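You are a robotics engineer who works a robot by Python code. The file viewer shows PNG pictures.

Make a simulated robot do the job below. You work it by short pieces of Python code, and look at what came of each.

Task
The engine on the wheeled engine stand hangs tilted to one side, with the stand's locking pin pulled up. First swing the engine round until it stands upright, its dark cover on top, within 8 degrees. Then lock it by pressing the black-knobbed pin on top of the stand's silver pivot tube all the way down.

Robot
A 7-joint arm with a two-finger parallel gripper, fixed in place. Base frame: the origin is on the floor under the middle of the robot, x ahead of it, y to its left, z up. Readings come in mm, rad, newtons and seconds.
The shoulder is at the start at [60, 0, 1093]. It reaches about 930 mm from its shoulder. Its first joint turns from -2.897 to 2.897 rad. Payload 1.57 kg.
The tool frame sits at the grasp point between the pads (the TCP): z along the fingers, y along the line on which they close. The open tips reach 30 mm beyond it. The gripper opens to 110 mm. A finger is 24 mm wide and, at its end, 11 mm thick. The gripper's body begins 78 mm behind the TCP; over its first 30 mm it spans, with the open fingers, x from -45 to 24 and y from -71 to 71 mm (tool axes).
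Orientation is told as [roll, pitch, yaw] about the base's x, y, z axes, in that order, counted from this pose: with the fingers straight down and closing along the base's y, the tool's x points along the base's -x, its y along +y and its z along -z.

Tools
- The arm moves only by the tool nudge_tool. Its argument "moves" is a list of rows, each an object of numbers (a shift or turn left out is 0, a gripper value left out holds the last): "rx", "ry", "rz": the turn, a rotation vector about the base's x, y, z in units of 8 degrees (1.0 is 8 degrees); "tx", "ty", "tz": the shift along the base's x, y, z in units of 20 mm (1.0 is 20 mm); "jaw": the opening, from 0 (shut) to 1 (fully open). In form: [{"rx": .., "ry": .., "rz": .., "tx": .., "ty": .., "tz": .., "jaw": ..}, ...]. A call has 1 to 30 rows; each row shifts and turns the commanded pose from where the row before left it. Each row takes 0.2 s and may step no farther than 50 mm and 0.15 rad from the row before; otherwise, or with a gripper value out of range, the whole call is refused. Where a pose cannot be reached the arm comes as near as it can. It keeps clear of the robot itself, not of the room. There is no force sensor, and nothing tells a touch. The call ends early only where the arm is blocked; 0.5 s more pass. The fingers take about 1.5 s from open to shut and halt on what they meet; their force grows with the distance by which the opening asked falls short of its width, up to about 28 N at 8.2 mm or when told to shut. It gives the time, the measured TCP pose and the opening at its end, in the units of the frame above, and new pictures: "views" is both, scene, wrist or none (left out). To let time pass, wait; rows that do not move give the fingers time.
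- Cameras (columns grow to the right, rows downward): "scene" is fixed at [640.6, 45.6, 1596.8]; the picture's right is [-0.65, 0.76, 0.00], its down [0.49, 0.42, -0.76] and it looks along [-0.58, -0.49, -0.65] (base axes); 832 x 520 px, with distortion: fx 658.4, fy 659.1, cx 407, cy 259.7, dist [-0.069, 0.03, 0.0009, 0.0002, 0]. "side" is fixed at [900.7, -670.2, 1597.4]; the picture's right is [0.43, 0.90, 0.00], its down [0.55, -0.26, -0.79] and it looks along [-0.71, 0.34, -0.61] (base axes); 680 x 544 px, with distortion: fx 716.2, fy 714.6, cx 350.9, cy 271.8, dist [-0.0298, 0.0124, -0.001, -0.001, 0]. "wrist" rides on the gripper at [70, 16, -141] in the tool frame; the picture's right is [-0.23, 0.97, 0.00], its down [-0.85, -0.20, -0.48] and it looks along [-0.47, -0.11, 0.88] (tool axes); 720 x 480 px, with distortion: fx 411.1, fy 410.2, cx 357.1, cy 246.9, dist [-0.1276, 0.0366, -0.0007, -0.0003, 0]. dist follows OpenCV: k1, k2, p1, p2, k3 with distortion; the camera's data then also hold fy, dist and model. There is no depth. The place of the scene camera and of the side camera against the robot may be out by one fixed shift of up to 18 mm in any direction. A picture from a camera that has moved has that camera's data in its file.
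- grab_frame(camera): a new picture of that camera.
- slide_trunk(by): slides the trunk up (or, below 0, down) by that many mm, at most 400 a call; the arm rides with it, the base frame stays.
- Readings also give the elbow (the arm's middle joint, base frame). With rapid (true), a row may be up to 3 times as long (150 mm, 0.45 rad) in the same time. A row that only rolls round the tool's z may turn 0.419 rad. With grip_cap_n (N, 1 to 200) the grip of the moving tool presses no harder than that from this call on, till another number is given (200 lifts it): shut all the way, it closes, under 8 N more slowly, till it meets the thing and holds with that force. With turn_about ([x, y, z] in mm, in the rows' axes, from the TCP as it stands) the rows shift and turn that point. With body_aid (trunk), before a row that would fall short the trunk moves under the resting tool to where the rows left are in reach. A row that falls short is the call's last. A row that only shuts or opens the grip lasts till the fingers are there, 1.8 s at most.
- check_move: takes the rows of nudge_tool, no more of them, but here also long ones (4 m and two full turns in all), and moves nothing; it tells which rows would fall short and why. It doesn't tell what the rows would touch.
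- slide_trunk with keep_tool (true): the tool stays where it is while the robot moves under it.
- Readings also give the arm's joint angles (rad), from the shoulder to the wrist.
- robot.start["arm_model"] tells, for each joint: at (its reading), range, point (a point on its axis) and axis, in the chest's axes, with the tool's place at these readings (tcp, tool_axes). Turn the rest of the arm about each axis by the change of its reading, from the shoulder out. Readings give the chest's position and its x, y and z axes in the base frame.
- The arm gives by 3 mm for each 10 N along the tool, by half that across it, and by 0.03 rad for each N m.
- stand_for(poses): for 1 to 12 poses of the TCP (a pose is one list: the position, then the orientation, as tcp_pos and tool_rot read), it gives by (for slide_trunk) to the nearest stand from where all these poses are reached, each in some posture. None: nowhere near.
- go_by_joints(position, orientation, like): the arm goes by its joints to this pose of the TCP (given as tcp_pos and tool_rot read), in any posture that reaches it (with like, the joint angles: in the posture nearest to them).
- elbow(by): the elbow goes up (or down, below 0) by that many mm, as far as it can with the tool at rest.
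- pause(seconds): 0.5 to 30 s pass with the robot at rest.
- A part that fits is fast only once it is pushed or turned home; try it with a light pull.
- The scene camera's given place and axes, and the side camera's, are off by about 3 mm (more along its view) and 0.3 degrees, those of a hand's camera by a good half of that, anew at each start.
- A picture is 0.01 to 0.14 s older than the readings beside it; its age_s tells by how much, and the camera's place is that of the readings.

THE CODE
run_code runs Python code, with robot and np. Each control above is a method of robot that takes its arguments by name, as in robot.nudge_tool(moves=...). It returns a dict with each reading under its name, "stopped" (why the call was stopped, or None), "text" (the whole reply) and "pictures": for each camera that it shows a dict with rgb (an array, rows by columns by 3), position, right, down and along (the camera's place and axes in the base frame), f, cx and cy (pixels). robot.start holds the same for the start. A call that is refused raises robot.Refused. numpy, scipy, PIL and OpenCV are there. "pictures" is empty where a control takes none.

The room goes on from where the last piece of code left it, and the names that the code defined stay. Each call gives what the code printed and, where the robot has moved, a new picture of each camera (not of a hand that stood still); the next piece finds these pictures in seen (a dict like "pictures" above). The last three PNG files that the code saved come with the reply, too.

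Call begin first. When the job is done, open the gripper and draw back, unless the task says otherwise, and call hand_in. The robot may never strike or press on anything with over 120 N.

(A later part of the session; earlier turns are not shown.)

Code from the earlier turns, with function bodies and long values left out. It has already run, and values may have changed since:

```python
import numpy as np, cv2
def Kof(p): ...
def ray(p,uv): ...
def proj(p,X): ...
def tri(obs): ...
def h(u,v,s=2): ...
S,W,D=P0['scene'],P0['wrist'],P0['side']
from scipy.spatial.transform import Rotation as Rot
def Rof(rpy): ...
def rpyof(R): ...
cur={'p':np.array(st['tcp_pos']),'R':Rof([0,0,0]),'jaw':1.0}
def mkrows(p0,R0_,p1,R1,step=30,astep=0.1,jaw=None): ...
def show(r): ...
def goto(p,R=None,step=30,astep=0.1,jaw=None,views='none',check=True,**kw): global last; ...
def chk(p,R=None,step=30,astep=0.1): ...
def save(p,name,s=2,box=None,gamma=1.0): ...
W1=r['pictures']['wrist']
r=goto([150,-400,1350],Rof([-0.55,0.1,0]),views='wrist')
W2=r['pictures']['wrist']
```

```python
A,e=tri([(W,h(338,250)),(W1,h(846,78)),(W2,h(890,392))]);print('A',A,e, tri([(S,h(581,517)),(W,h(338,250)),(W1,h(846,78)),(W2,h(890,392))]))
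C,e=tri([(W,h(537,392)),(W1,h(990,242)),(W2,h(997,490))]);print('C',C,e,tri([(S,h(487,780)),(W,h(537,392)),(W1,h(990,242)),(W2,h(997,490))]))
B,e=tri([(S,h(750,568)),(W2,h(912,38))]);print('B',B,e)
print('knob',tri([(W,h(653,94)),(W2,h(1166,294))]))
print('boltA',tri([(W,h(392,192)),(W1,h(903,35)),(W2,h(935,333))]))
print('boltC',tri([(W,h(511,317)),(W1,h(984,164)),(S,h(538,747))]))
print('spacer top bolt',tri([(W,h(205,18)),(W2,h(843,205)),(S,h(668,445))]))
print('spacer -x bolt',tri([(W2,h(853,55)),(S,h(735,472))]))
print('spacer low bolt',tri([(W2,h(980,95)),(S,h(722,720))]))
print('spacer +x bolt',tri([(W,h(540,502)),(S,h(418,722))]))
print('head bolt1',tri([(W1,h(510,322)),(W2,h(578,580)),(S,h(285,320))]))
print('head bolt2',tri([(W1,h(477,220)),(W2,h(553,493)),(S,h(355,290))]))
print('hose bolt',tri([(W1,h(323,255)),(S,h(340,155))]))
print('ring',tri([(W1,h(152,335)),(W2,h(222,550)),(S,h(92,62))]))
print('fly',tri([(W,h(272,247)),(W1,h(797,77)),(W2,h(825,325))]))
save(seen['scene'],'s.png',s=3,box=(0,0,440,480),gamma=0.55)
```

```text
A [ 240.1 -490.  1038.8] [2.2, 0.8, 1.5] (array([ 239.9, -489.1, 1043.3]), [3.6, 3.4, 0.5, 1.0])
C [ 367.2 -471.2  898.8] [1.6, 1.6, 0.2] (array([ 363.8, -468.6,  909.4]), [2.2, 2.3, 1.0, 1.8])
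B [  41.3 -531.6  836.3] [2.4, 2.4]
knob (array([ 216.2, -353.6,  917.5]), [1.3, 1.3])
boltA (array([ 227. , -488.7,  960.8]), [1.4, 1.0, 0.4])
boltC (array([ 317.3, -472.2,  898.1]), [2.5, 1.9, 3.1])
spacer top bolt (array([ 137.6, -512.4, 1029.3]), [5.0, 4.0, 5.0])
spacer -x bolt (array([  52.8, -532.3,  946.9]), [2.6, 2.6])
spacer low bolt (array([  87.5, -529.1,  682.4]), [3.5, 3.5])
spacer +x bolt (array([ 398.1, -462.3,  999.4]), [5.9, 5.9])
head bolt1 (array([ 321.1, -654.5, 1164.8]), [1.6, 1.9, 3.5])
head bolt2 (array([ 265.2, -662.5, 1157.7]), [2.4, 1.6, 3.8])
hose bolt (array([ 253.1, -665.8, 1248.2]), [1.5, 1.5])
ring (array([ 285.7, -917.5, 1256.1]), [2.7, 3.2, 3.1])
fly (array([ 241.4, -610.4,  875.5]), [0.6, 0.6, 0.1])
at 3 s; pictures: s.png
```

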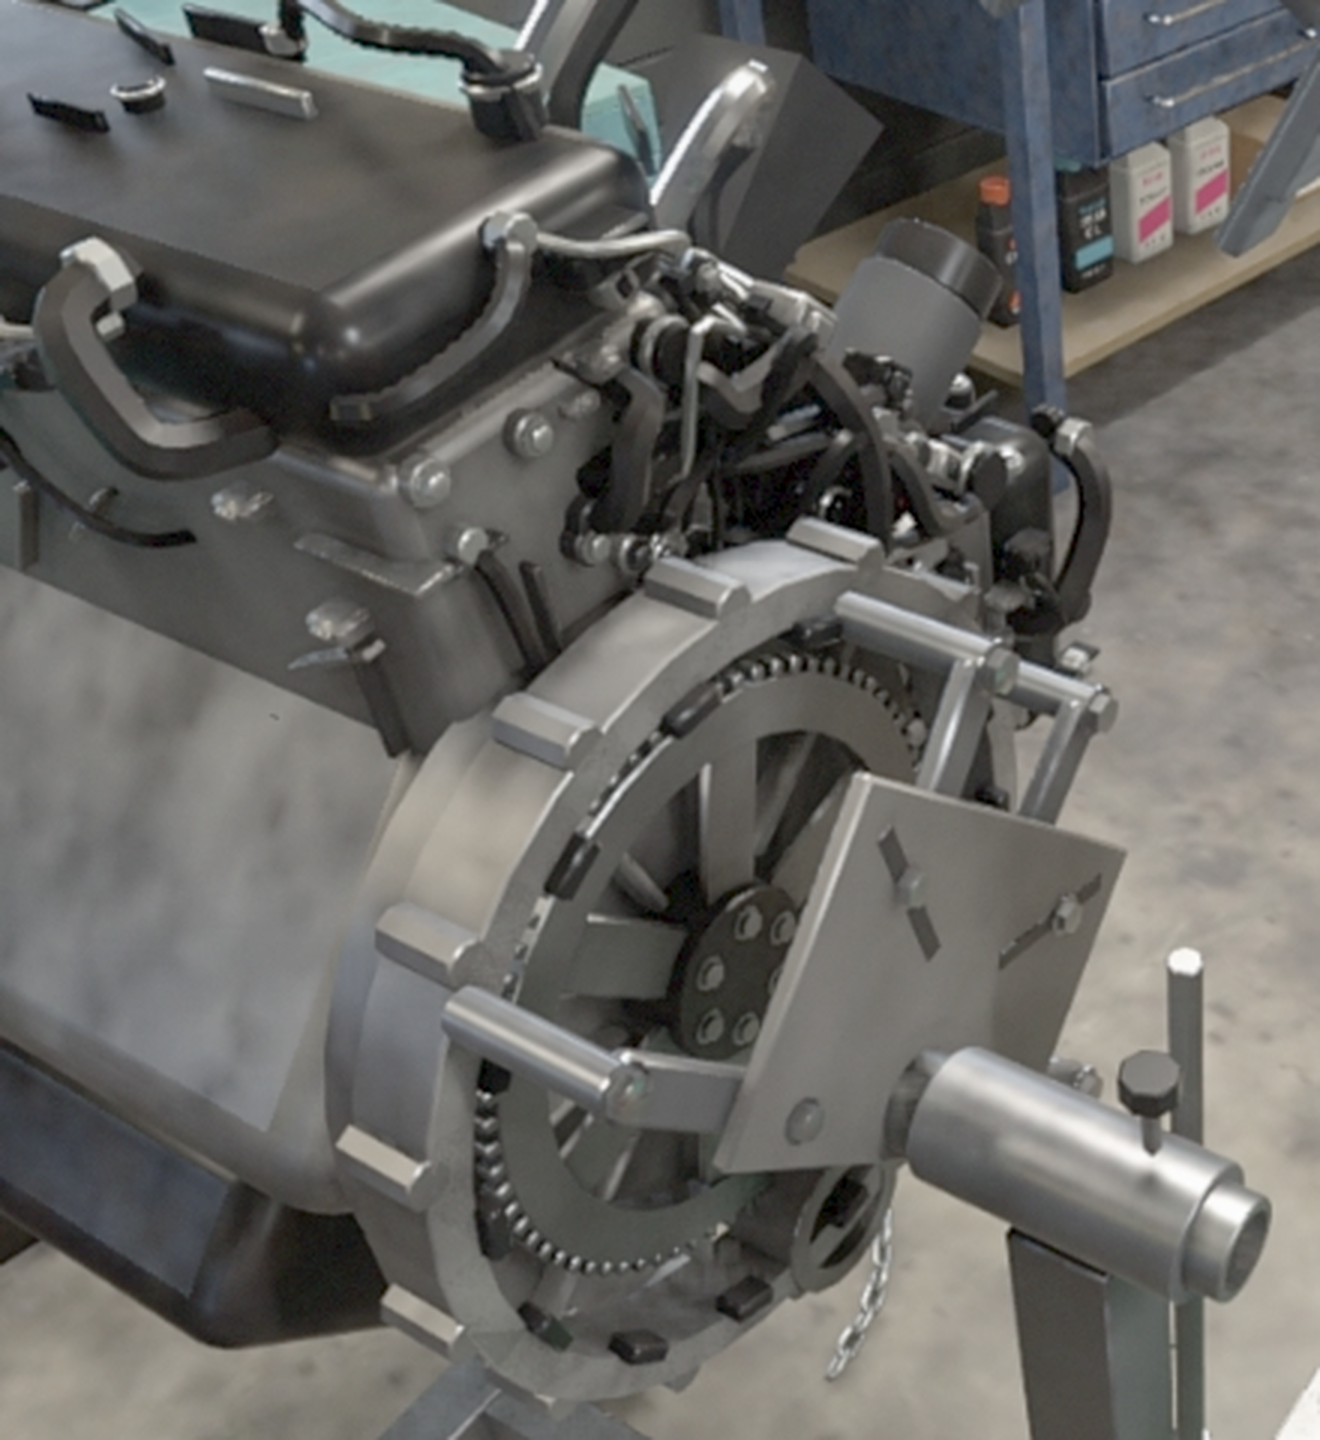

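```python
r=goto([280,-380,1300],Rof([0,0,0]))
Ry=Rof([0,0,np.radians(-80)])
chk([260,-420,1220],Ry,astep=0.12)
r=goto([260,-420,1220],Ry,astep=0.12)
r=robot.pause(seconds=0.5); show(r)
W3=robot.grab_frame(camera='wrist')['pictures']['wrist']
save(W3,'w3.png',gamma=0.7)
```

```text
t 5.0 tcp [278.9, -380.8, 1301.5] rot [0.0, 0.0, 0.003] open 109.9 stopped None q [1.049, 0.127, 0.25, 0.796, 0.0, 1.969, -1.054] elbow [115.4, -95.3, 1369.3]
every row is in reach
t 7.9 tcp [258.9, -419.8, 1219.5] rot [0.0, 0.002, -1.401] open 109.9 stopped None q [1.127, 0.044, 0.374, 1.005, -0.005, 1.721, 0.278] elbow [105.6, -93.9, 1371.3]
t 8.4 tcp [259.0, -419.7, 1219.5] rot [-0.002, 0.002, -1.397] open 109.9 stopped None q [1.127, 0.044, 0.374, 1.005, -0.007, 1.721, 0.276] elbow [105.6, -93.9, 1371.3]
at 8 s; pictures: scene, wrist, side, w3.png
```

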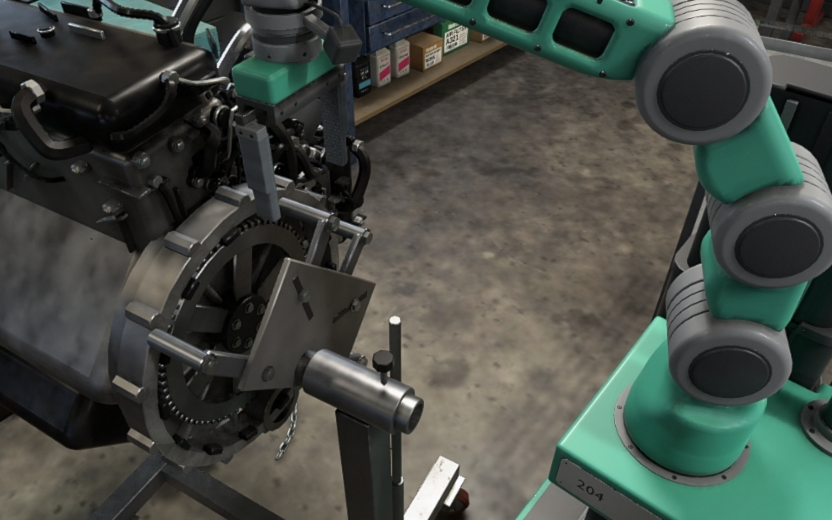

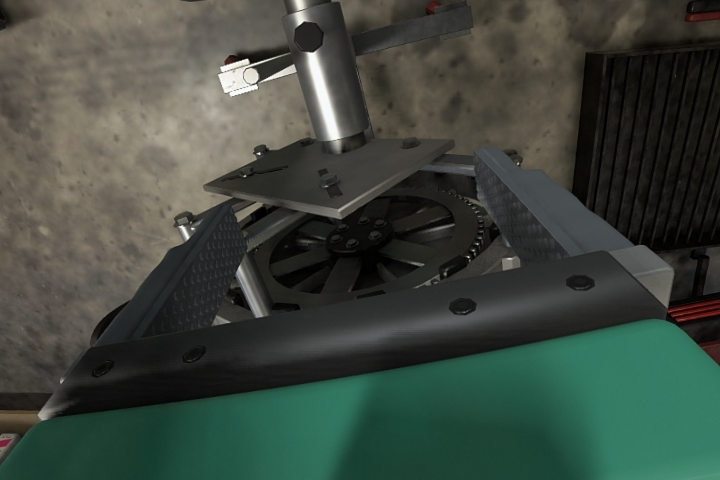

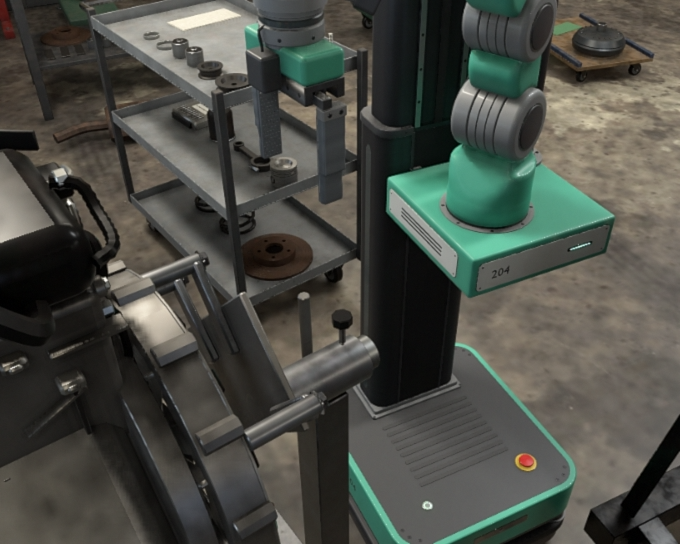

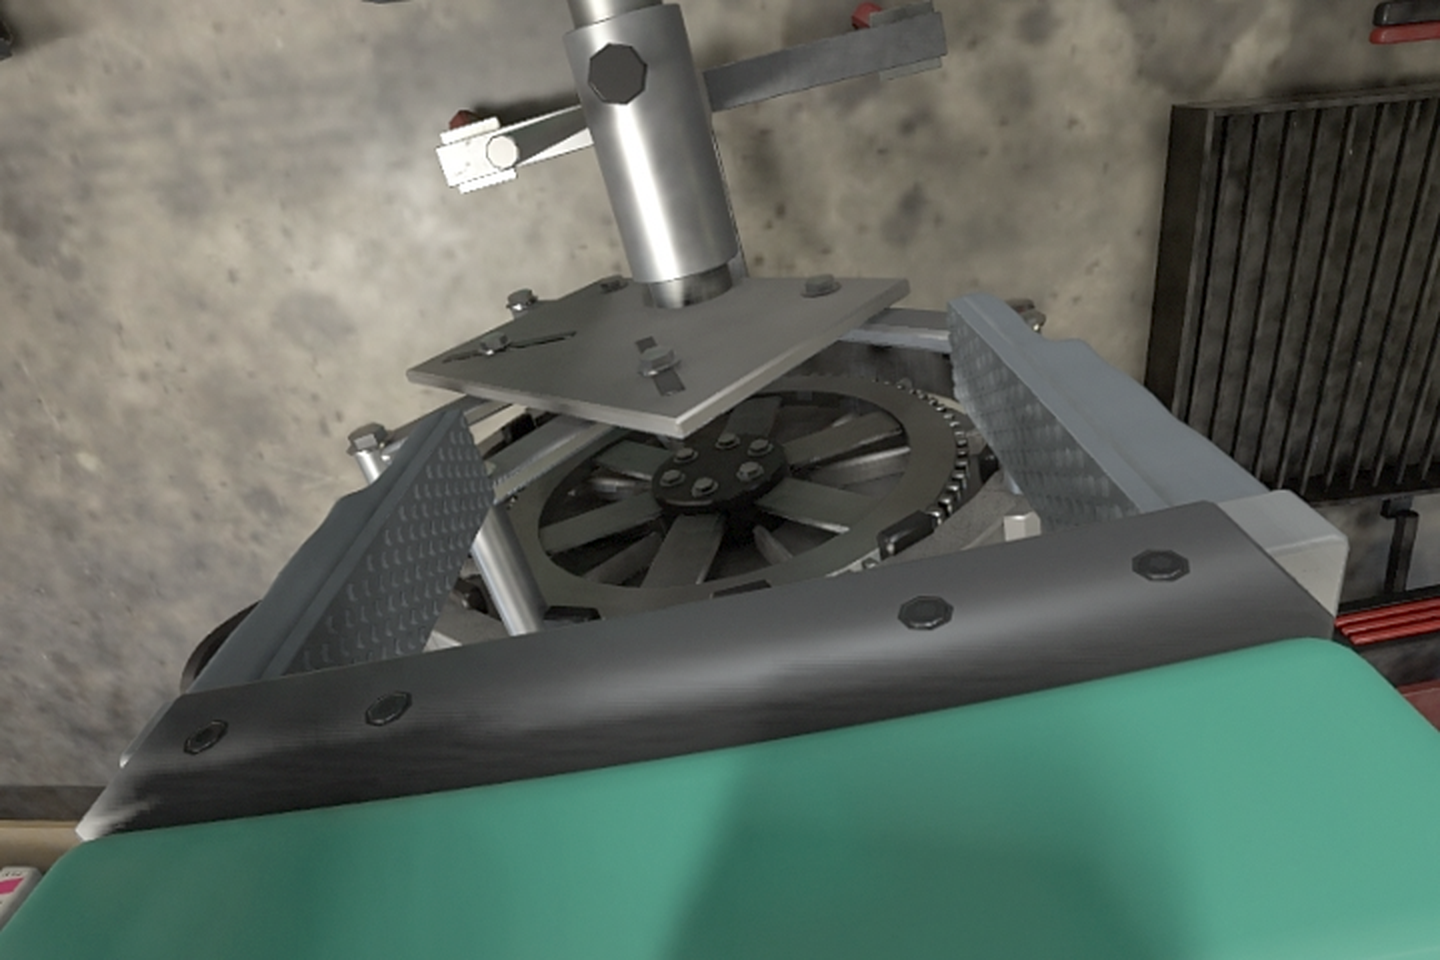

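```python
def snap(name=None,gamma=0.7):
    robot.pause(seconds=0.5)
    p=robot.grab_frame(camera='wrist')['pictures']['wrist']
    if name: save(p,name,gamma=gamma)
    return p
r=goto([130,-450,1220]); W5=snap('w5.png')
r=goto([410,-420,1190]); W4=snap('w4.png')
```

```text
t 9.9 tcp [129.5, -449.6, 1221.5] rot [0.0, 0.002, -1.395] open 109.9 stopped None q [1.417, 0.007, 0.374, 1.047, 0.002, 1.714, -0.023] elbow [71.8, -90.7, 1376.9]
t 12.9 tcp [412.8, -417.0, 1190.3] rot [-0.002, 0.002, -1.397] open 109.9 stopped None q [0.869, 0.421, 0.244, 0.726, -0.009, 1.754, 0.538] elbow [181.0, -144.5, 1330.7]
at 13 s; pictures: scene, wrist, side, w5.png, w4.png
```

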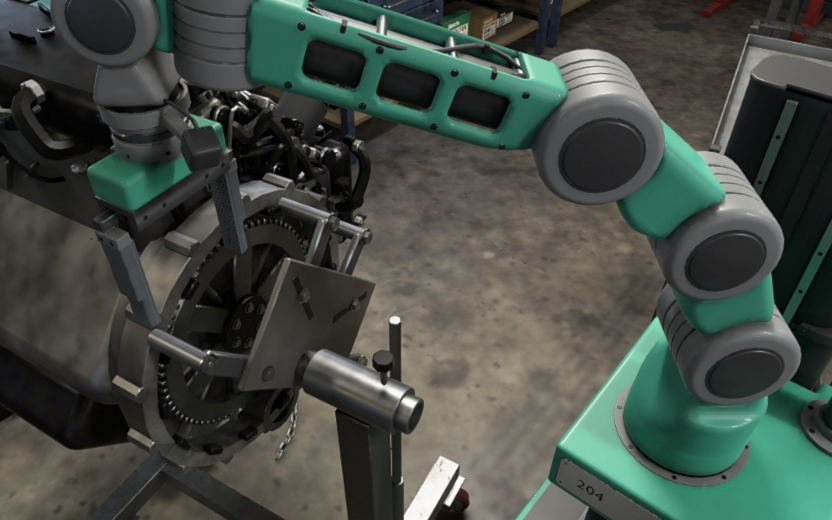

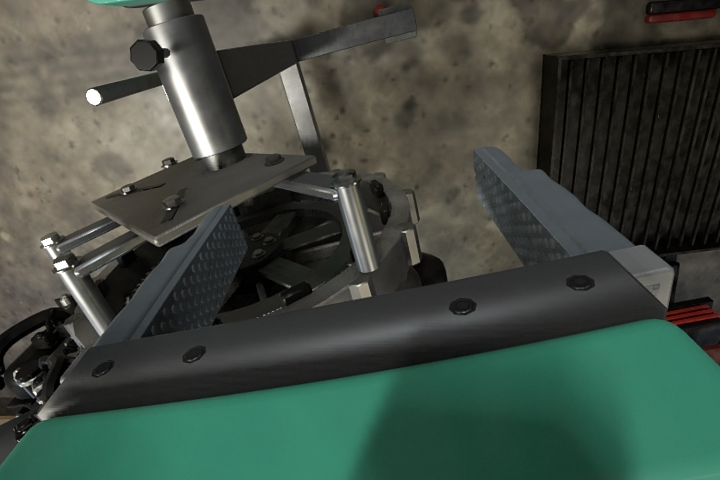

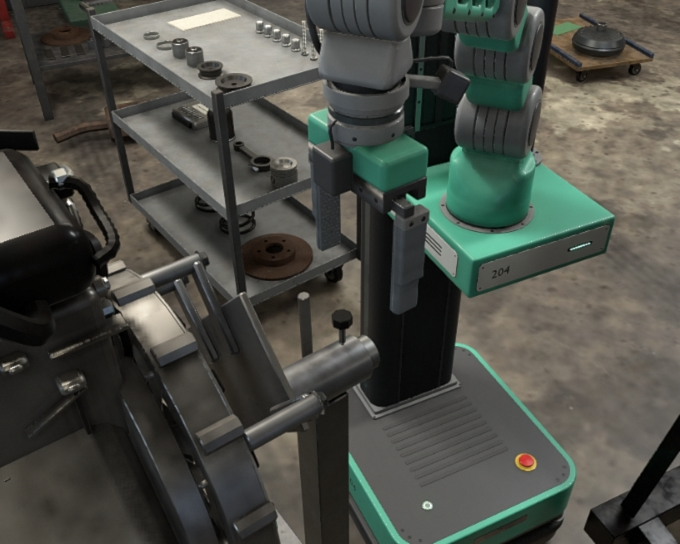

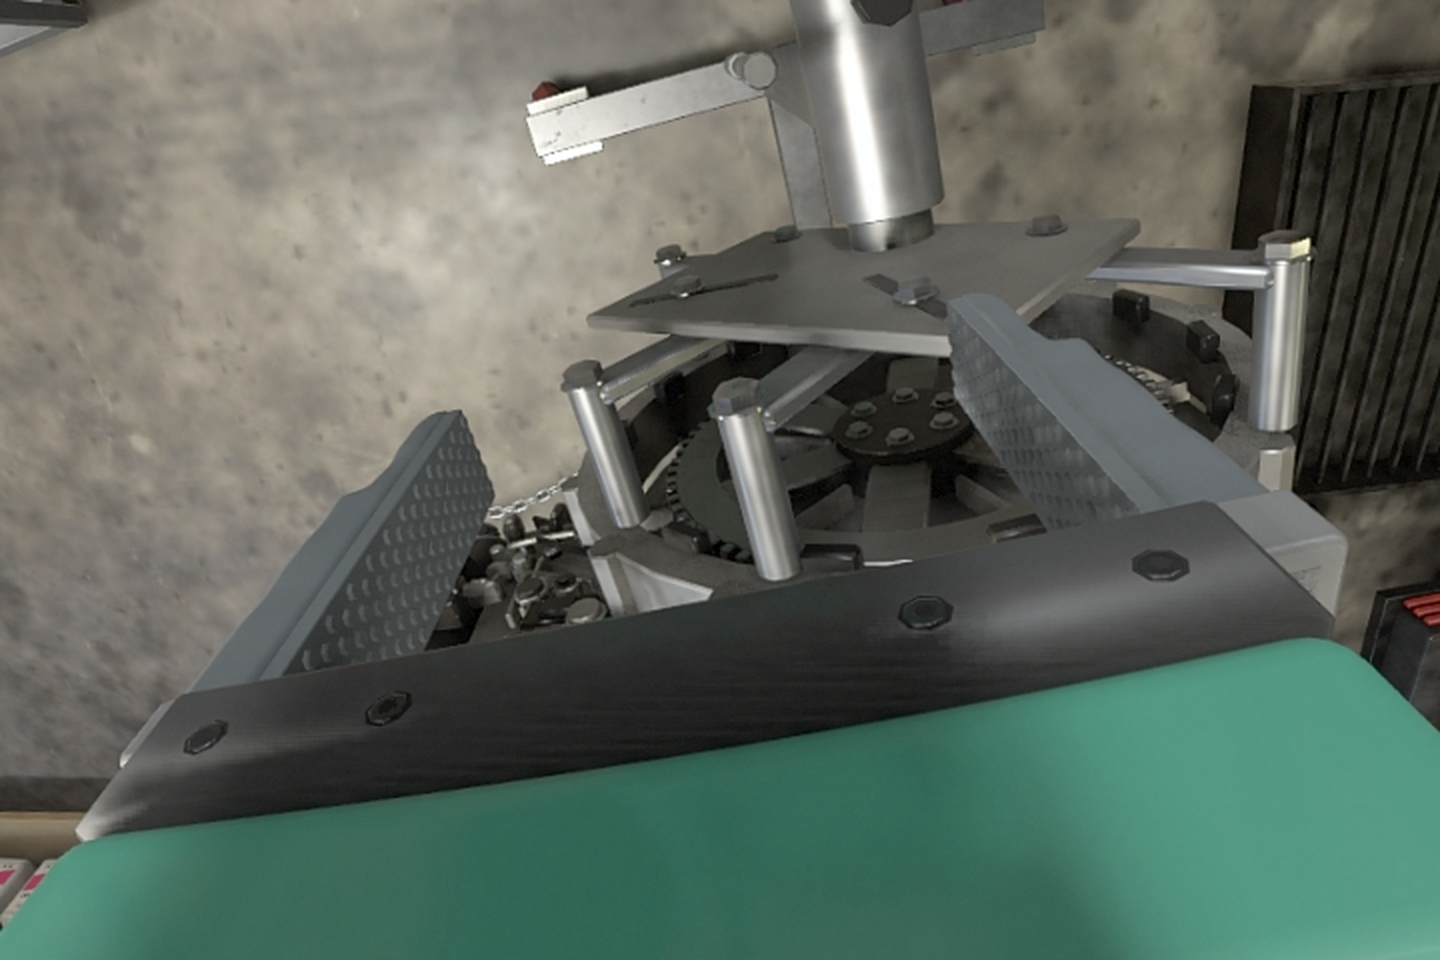

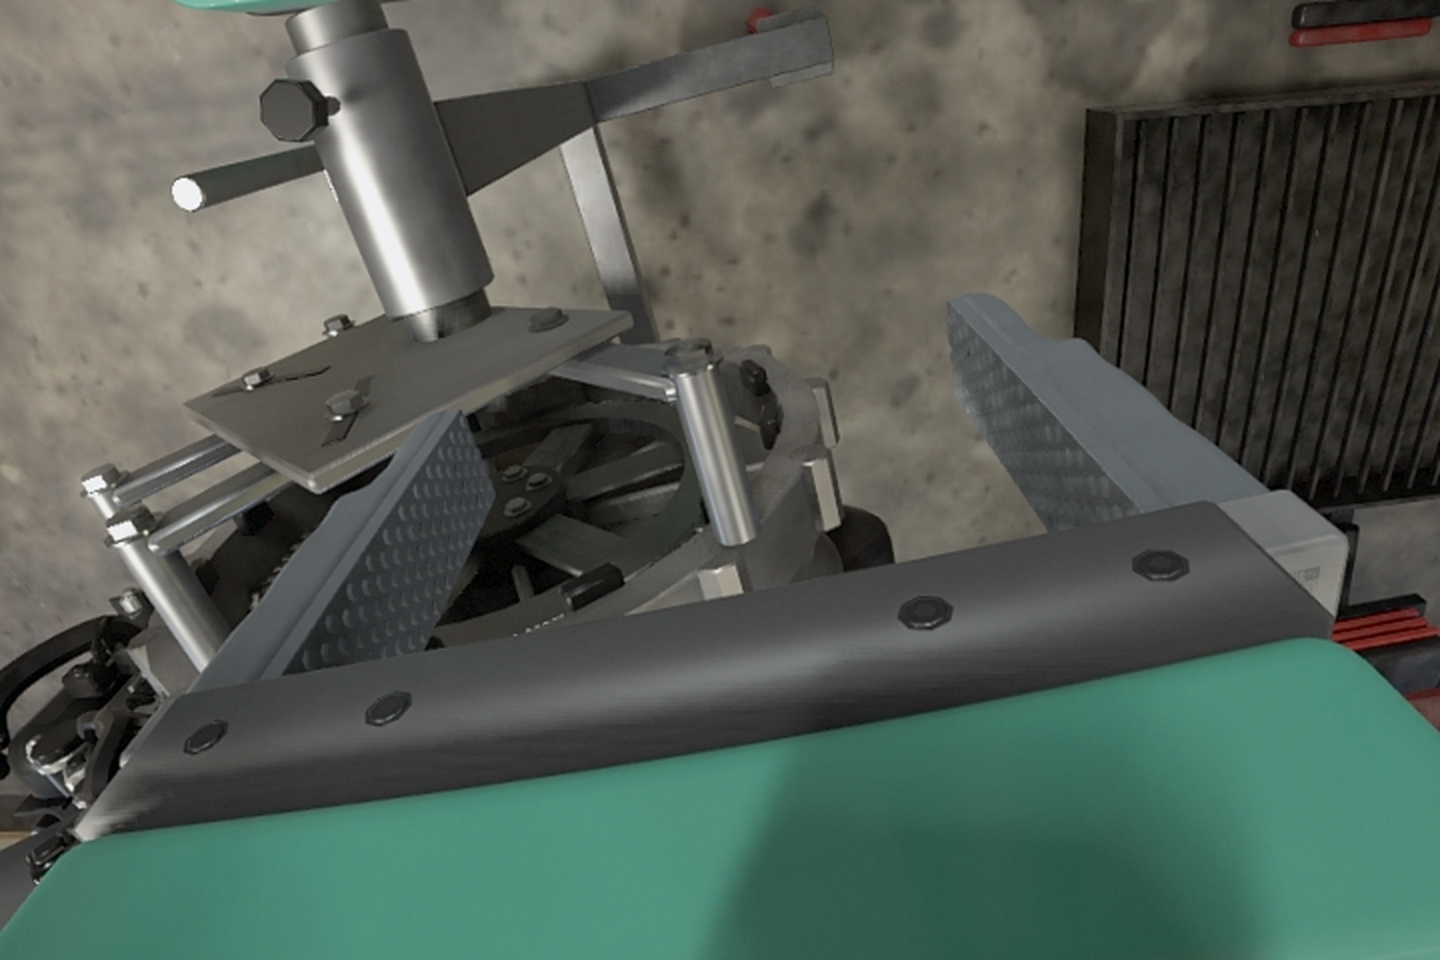

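```python
obs={
'A':[(W3,(681,418)),(W4,(311,473)),(W,(338,250)),(W2,(890,392))],
'B':[(W3,(407,371)),(W4,(183,402)),(W5,(588,317)),(W2,(912,38))],
'C':[(W3,(908,279)),(W4,(631,311)),(W5,(1139,219)),(W,(537,392))],
'bA':[(W3,(657,353)),(W4,(343,398)),(W5,(914,286))],
'bB':[(W3,(492,341)),(W4,(255,374)),(W5,(685,281))],
'bC':[(W3,(819,280)),(W4,(547,313)),(W5,(1044,220))],
'bD':[(W3,(611,279)),(W5,(785,230))],
'sP':[(W4,(686,346)),(W5,(1285,237)),(W,(546,500))],
'sT1':[(W4,(127,517)),(W5,(737,387)),(W2,(846,205))],
'sT2':[(W4,(98,472)),(W5,(582,368)),(W3,(366,431))],
'sL':[(W4,(336,319)),(W5,(668,248)),(W3,(520,294))],
'sPend':[(W4,(738,538)),(W5,(1274,426))],
'knob':[(W3,(616,73)),(W4,(287,110)),(W,(653,94)),(W2,(1166,294))],
'rod':[(W3,(502,151)),(W4,(186,193)),(W5,(759,69))],
}
G={}
for k,v in obs.items():
    X,e=tri([(p,h(*uv)) for p,uv in v]); G[k]=X; print(k,X,e)
# tube silhouettes
from scipy.optimize import least_squares
sil=[(W3,(566,38)),(W3,(632,275)),(W3,(680,8)),(W3,(738,250)),(W4,(287,66)),(W4,(386,310)),(W4,(407,32)),(W4,(493,277)),(W5,(793,5)),(W5,(832,212)),(W5,(920,20)),(W5,(944,197)),(W,(466,120)),(W,(683,13)),(W,(522,221)),(W,(728,122)),(W2,(1003,252)),(W2,(1213,205))]
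def res(x):
    o=np.array([x[0],-450,x[1]]);a=np.array([x[2],1,x[3]]);a/=np.linalg.norm(a);out=[]
    for p,uv in sil:
        c,d=ray(p,h(*uv));n=np.cross(d,a);n/=np.linalg.norm(n);out.append(abs((c-o)@n)-x[4])
    return np.array(out)
f=least_squares(res,[235,845,-0.18,0,35]);print(f.x,f.fun.round(1))
pts=np.array([G[k] for k in ['A','B','C']]);n=np.cross(pts[1]-pts[0],pts[2]-pts[0]);print(n/np.linalg.norm(n))
pts=np.array([G[k] for k in ['sP','sT1','sT2','sL']]);print(np.linalg.svd(pts-pts.mean(0))[2][2])
for a,b in [('A','B'),('bA','bB'),('bC','bD'),('sP','sL'),('sT1','sT2')]:
    d=G[a]-G[b];print(a,b,np.linalg.norm(d).round(1),np.degrees(np.arctan2(d[2],np.hypot(d[0],d[1]))).round(1),np.degrees(np.arctan2(d[1],d[0])).round(1),(G[a]+G[b])/2)
```

```text
A [ 240.4 -488.1 1036.1] [2.2, 2.9, 0.8, 4.4]
B [  39.2 -527.3  829.9] [1.5, 3.2, 0.2, 4.1]
C [ 365.  -464.8  903.1] [0.9, 1.8, 0.7, 3.2]
bA [ 224.9 -482.   959.8] [0.6, 0.9, 1.4]
bB [ 105.5 -505.4  838.9] [1.2, 0.6, 0.7]
bC [ 316.4 -466.7  884.9] [0.1, 0.5, 0.4]
bD [ 176.4 -491.7  751. ] [0.7, 0.7]
sP [ 398.3 -457.6  986.2] [0.9, 1.3, 1.7]
sT1 [ 134.7 -510.3 1021.8] [1.2, 1.5, 2.7]
sT2 [  50.9 -524.9  936.6] [0.7, 0.7, 0.7]
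sL [  84.3 -518.6  664.9] [0.2, 0.5, 0.6]
sPend [ 416.3 -556.3  986.2] [0.2, 0.2]
knob [ 215.1 -350.6  925.8] [2.4, 2.5, 1.5, 3.7]
rod [ 153.2 -380.7  925.9] [0.3, 0.3, 0.5]
[ 2.33636992e+02  8.24812360e+02 -1.81723762e-01  6.20047382e-03
  3.49597976e+01] [-0.1  0.9 -1.  -0.1 -0.3 -0.4 -0.4 -0.1  0.3 -0.1  0.1  0.6 -0.2 -0.8
  1.3 -0.4  1.6 -0.7]
[ 0.18760198 -0.98223825  0.00367711]
[ 0.1921306  -0.98136559 -0.00272267]
A B 290.8 45.2 11.0 [ 139.8 -507.7  933. ]
bA bB 171.5 44.8 11.1 [ 165.2  -493.7   899.35]
bC bD 195.3 43.3 10.1 [ 246.4  -479.2   817.95]
sP sL 453.4 45.1 11.0 [ 241.3  -488.1   825.55]
sT1 sT2 120.4 45.0 9.9 [  92.8 -517.6  979.2]
at 13 s; pictures: none, as the robot has not moved
```

```python
O=np.array([241.3,-488.1,825.5]); az=np.radians(10.85)
e=np.array([np.cos(az),np.sin(az),0]);u=np.array([-np.sin(az),np.cos(az),0]);Z=np.array([0,0,1.])
RS=226.7
def pose(phi,rad=RS,back=0,s=-42):
    ph=np.radians(phi);rh=np.sin(ph)*e+np.cos(ph)*Z;th=np.cos(ph)*e-np.sin(ph)*Z
    return O+rad*rh-back*th+s*u, np.column_stack([u,np.cross(th,u),th])
def path_rows(wps,step=30,astep=0.1):
    rows=[];p,R=cur['p'],cur['R']
    for p1,R1 in wps:
        rows+=mkrows(p,R,p1,R1,step,astep);p,R=p1,R1
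    return rows
wps=[pose(45,300,150,-10),pose(45,RS,90),pose(45,RS,5)]+[pose(a,RS,5) for a in (55,65,75,85,92)]
rows=path_rows(wps,45,0.14);print(len(rows))
print(robot.check_move(moves=rows)['text'])
print(robot.stand_for(poses=[[float(x) for x in list(p)+list(rpyof(R))] for p,R in wps])['text'])
for p,R in wps: print(p.round(1),rpyof(R).round(3))
```

```text
20
would fall short: row 3, 4, 5, 6, 10, 11, 17, 18, 19, 20 (row 3: the arm would meet the robot's body; short by 5.0 mm and 0.035 rad; another posture of the arm reaches the last pose; with body_aid the robot looks for a place from which the rows are in reach)
by: None
[ 347.4 -478.  1143.7] [ 0.785  0.    -1.381]
[ 344.1 -511.2 1049.4] [ 0.785  0.    -1.381]
[ 403.2 -499.8  989.3] [ 0.785  0.    -1.381]
[ 428.8 -494.9  959.6] [ 0.611  0.    -1.381]
[ 448.9 -491.1  925.8] [ 0.436 -0.    -1.381]
[ 463.  -488.4  889. ] [ 0.262  0.    -1.381]
[ 470.6 -486.9  850.2] [ 0.087  0.    -1.381]
[ 471.9 -486.7  822.6] [-0.035  0.    -1.381]
at 13 s; pictures: scene, wrist, side
```

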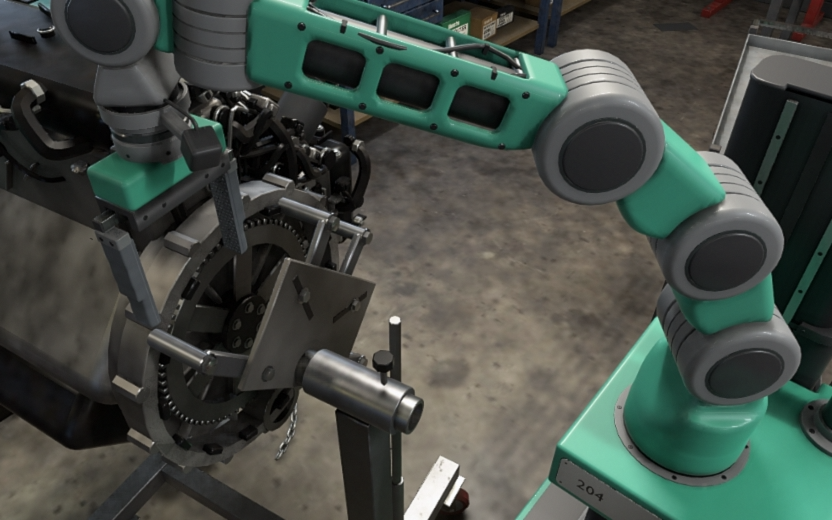

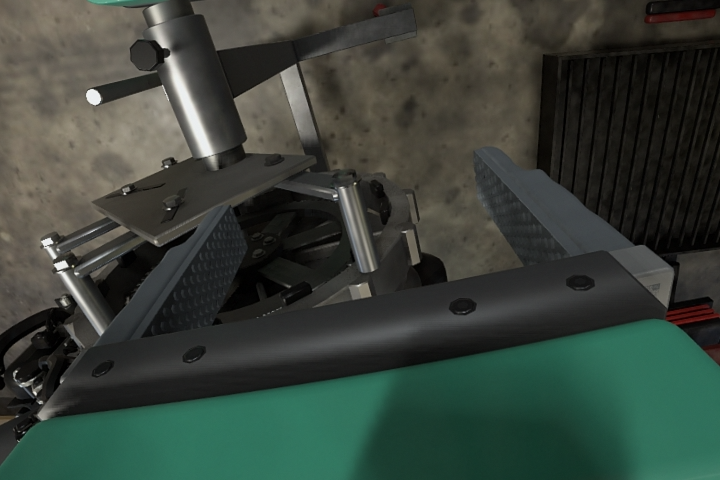

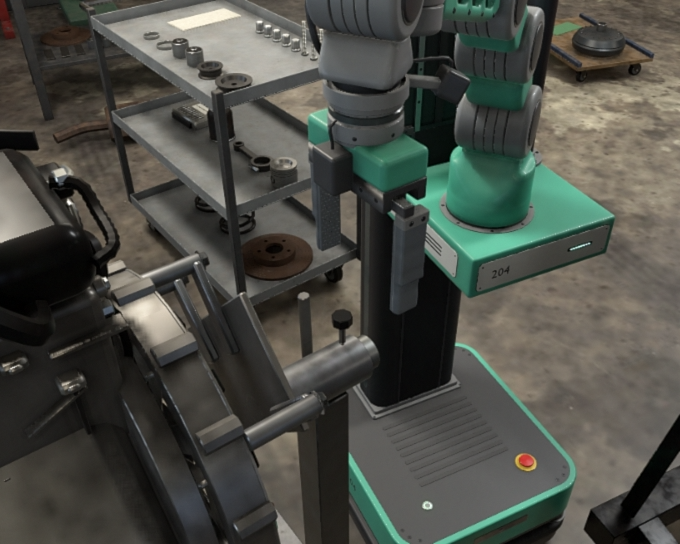

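```python
def pose(phi,tilt,rad=RS,back=0,s=-42,lean=0,flip=False):
    # tilt: degrees by which the fingers point toward +e from straight down
    ph=np.radians(phi);rh=np.sin(ph)*e+np.cos(ph)*Z
    t=np.radians(tilt);tz=np.sin(t)*e-np.cos(t)*Z
    ty=np.cross(tz,u); R=np.column_stack([u,ty,tz])
    R=Rot.from_rotvec(ty*np.radians(-lean)).as_matrix()@R
    if flip: R=R@np.diag([-1,-1,1])
    return O+rad*rh+s*u-back*R[:,2], R
def sf(wps): return robot.stand_for(poses=[[float(x) for x in list(p)+list(rpyof(R))] for p,R in wps])['text']
for t0,t1 in [(0,0),(15,0),(25,0),(35,0),(25,-20)]:
  for lean in (0,):
    wps=[pose(45,t0,back=120,s=-20,lean=lean),pose(45,t0,back=5,lean=lean)]+[pose(a,t0+(t1-t0)*(a-45)/45,back=5,lean=lean) for a in (55,65,75,85,92)]
    rows=path_rows(wps,45,0.14)
    print(t0,t1,lean,len(rows),robot.check_move(moves=rows)['text'],'|',sf(wps))
print(pose(45,0,lean=10)[1])
```

```text
0 0 0 11 every row is in reach | by: 0.0
15 0 0 11 would fall short: row 6 (row 6: joint 4, 5 at its end (1 is at the shoulder); short by 30.0 mm and 0.017 rad; another posture of the arm reaches the last pose; with body_aid the robot looks for a place from which the rows are in reach) | by: 0.0
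25 0 0 12 would fall short: row 4, 5, 6, 7 (row 4: the arm would meet the robot's body; short by 11.0 mm and 0.035 rad; another posture of the arm reaches the last pose; with body_aid the robot looks for a place from which the rows are in reach) | by: 0.0
35 0 0 13 would fall short: row 4, 5, 7, 8, 13 (row 4: the arm would meet the robot's body; short by 24.0 mm and 0.105 rad; another posture of the arm reaches the last pose; with body_aid the robot looks for a place from which the rows are in reach) | by: 0.0
25 -20 0 16 would fall short: row 4, 5, 6, 7, 14, 15, 16 (row 4: the arm would meet the robot's body; short by 11.0 mm and 0.035 rad; no clear posture reaches the last pose from here; it does with the tool turned by [-0.14, -0.209, 0.07] rad about the base axes; with body_aid the robot looks for a place from which the rows are in reach) | by: None
[[-1.85378685e-01  9.82123356e-01  3.26872639e-02]
 [ 9.67202695e-01  1.88238450e-01 -1.70543931e-01]
 [-1.73648178e-01  4.98632048e-18 -9.84807753e-01]]
at 13 s; pictures: scene, wrist, side
```

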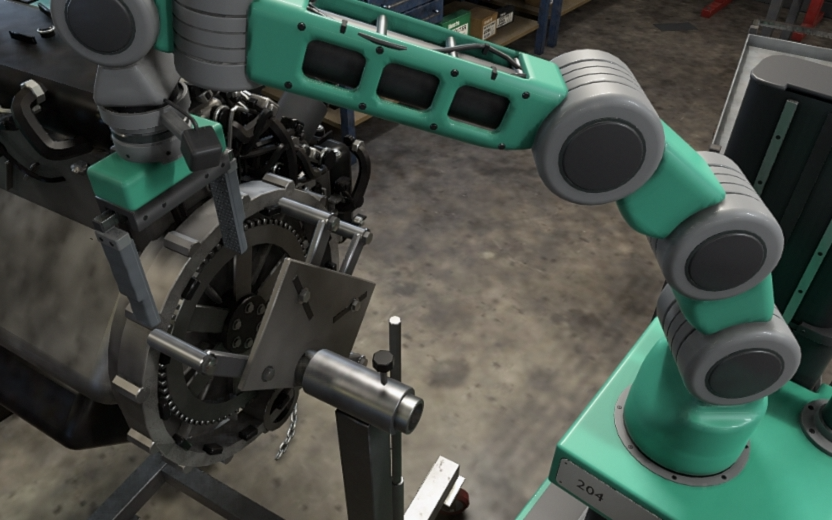

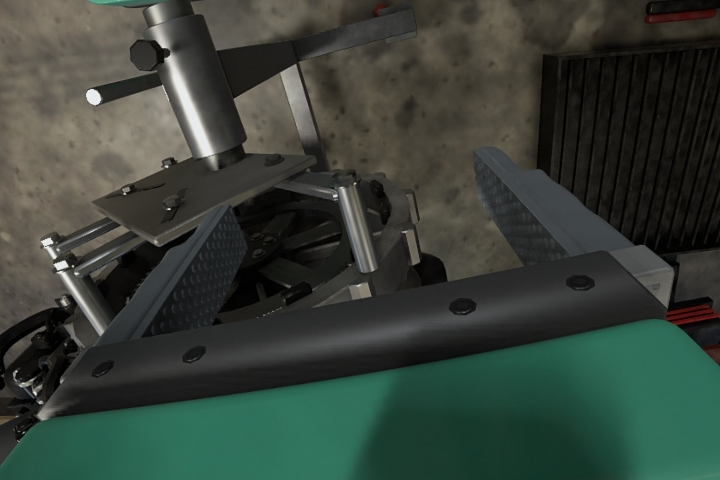

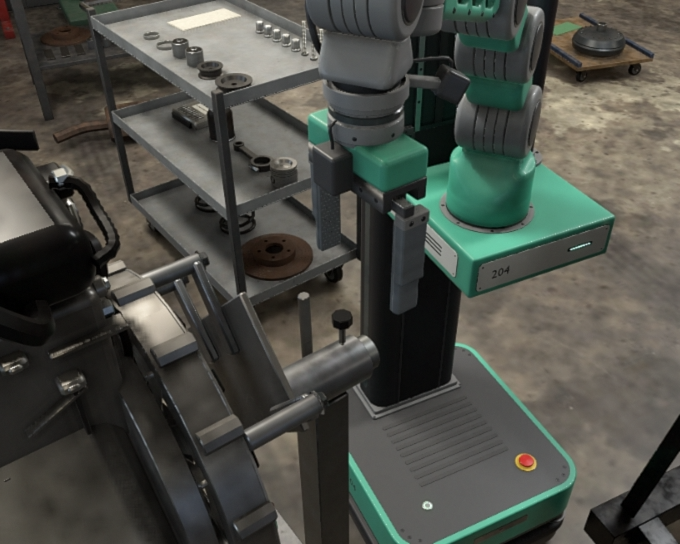

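```python
for lean in (4,8):
    wps=[pose(45,0,back=120,s=-40,lean=lean),pose(45,0,back=5,s=-40,lean=lean)]+[pose(a,0,back=5,s=-40,lean=lean) for a in np.arange(48,96,3)]
    rows=path_rows(wps,45,0.14)
    print(lean,len(rows),robot.check_move(moves=rows)['text'])
LE=4
p,R=pose(45,0,back=90,s=-40,lean=LE)
r=goto(p,R,step=20,jaw=0.55)
W6=snap('w6.png')
P=pose(45,0,s=0)[0];print(proj(W6,[P,P-40*u,P-100*u])*2)
```

```text
4 22 would fall short: row 22 (row 22: joint 3, 4 at its end (1 is at the shoulder); short by 8.0 mm and 0.0 rad; another posture of the arm reaches the last pose; with body_aid the robot looks for a place from which the rows are in reach)
8 22 would fall short: row 6, 9, 12, 15, 18, 20 (row 6: joint 4, 5 at its end (1 is at the shoulder); short by 30.0 mm and 0.0 rad; another posture of the arm reaches the last pose; with body_aid the robot looks for a place from which the rows are in reach)
t 15.3 tcp [404.6, -488.0, 1074.1] rot [-0.003, -0.071, -1.384] open 60.6 stopped None q [1.016, 0.463, 0.782, 0.22, -0.578, 1.623, 0.946] elbow [182.5, -195.4, 1240.7]
[[681.51717039 206.71134441]
 [715.77683423 341.29824578]
 [757.75453813 507.80912063]]
at 16 s; pictures: scene, wrist, side, w6.png
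```

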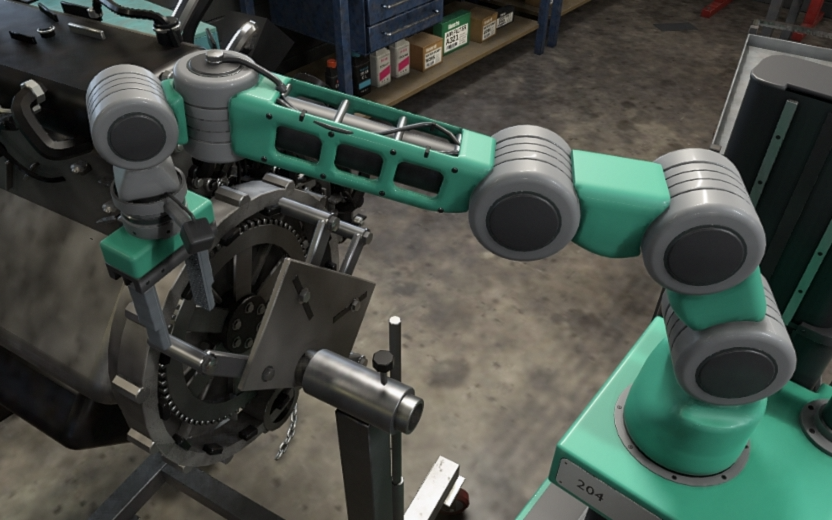

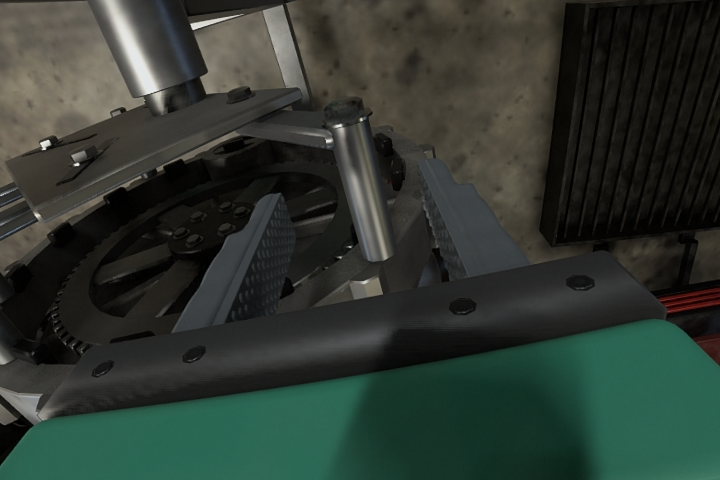

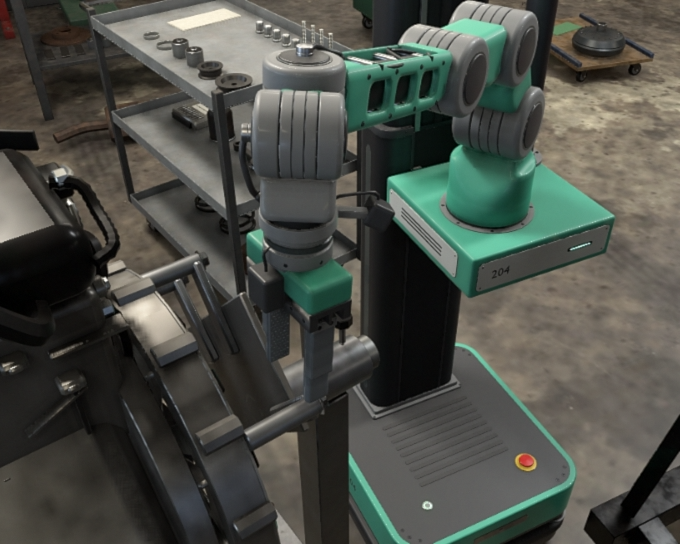

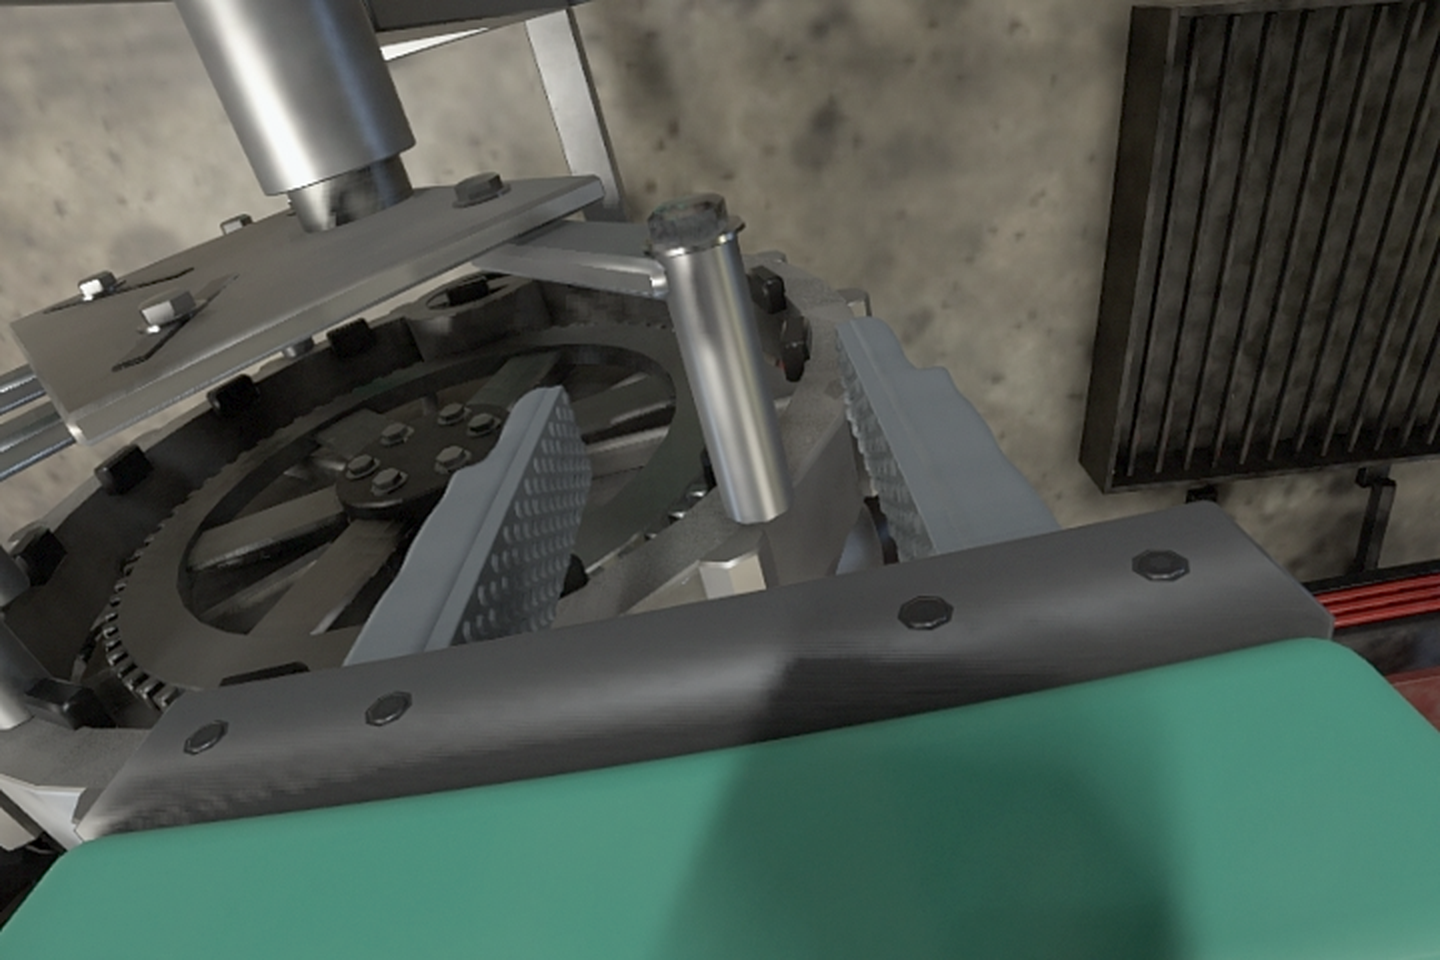

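```python
LE=0
p,R=pose(45,0,back=90,s=-40)
r=goto(p,R,step=20,astep=0.02)
r=robot.slide_trunk(by=-60,keep_tool=True);show(r);print(r['text'])
wps=[pose(45,0,back=5,s=-40)]+[pose(a,0,back=5,s=-40) for a in np.arange(47,98,2)]
rows=path_rows(wps,45,0.14)
print(len(rows),robot.check_move(moves=rows)['text'])
```

```text
t 17.1 tcp [405.9, -495.0, 1076.5] rot [-0.004, 0.002, -1.384] open 60.6 stopped None q [0.998, 0.614, 0.316, 0.632, -0.305, 1.581, 0.691] elbow [189.2, -202.8, 1279.0]
t 19.1 tcp [406.1, -495.2, 1076.6] rot [-0.004, 0.0, -1.384] open 60.6 stopped None q [0.998, 0.618, 0.305, 0.639, -0.3, 1.583, 0.688] elbow [188.1, -201.9, 1280.9]
t: 19.1
tcp_pos: [406.1, -495.2, 1076.6]
tool_rot: [-0.004, 0.0, -1.384]
opening: 60.6
joint angles: [0.998, 0.618, 0.305, 0.639, -0.3, 1.583, 0.688]
elbow: [188.1, -201.9, 1280.9]
out of reach, approached as far as the arm can: row 1
trunk travel left (down, up): [-495.0, 95.0]
chest position: [-0.5, 0.7, 1086.9]
chest axes: [[1.0, 0.0, 0.0], [0.0, 1.0, 0.0001], [0.0, -0.0001, 1.0]]
28 every row is in reach
at 19 s; pictures: scene, wrist, side
```

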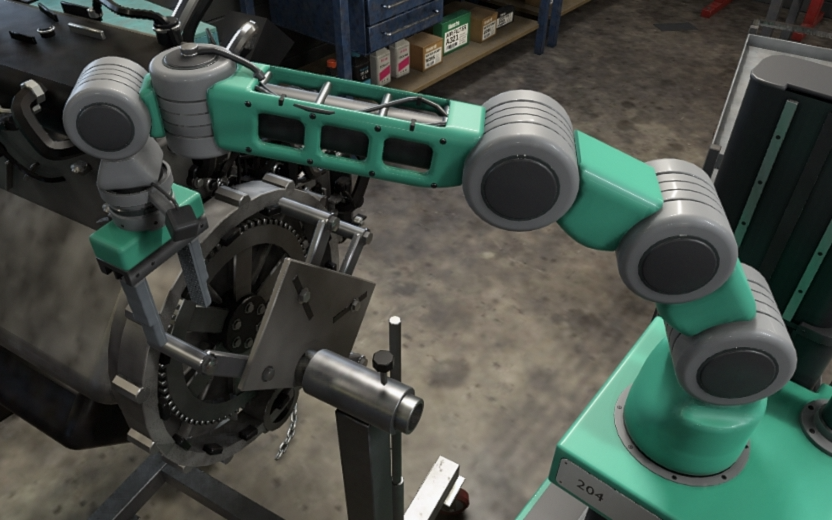

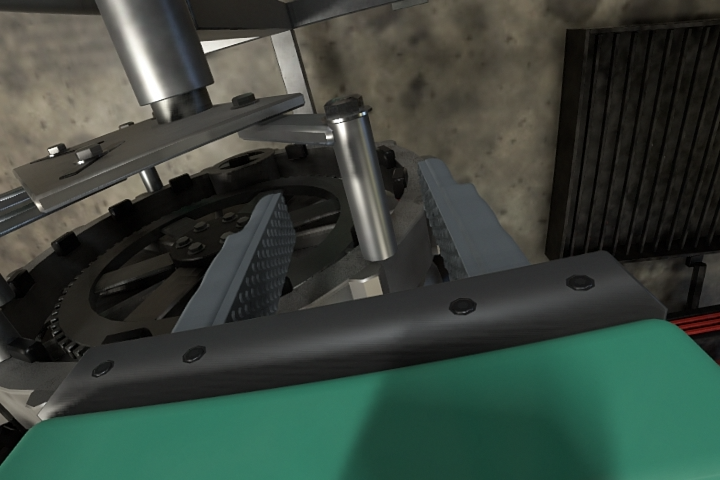

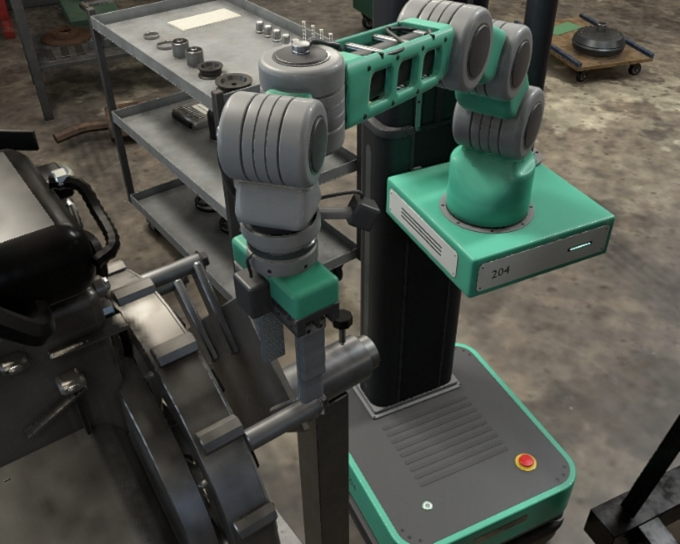

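```python
p,R=pose(45,0,back=6,s=-40)
r=goto(p,R,step=8)
print('cmd',p.round(1))
W7=snap('w7.png')
show(robot.pause(seconds=0.5))
```

```text
t 22.0 tcp [407.8, -492.5, 993.5] rot [-0.007, 0.0, -1.38] open 60.5 stopped None q [1.018, 0.559, 0.932, 0.07, -0.494, 1.585, 0.859] elbow [186.5, -204.0, 1194.2]
cmd [ 406.3 -497.2  991.8]
t 23.0 tcp [407.6, -492.5, 993.5] rot [-0.005, -0.003, -1.381] open 60.6 stopped None q [1.019, 0.55, 0.935, 0.079, -0.494, 1.578, 0.859] elbow [186.9, -203.2, 1197.6]
at 23 s; pictures: scene, wrist, side, w7.png
```

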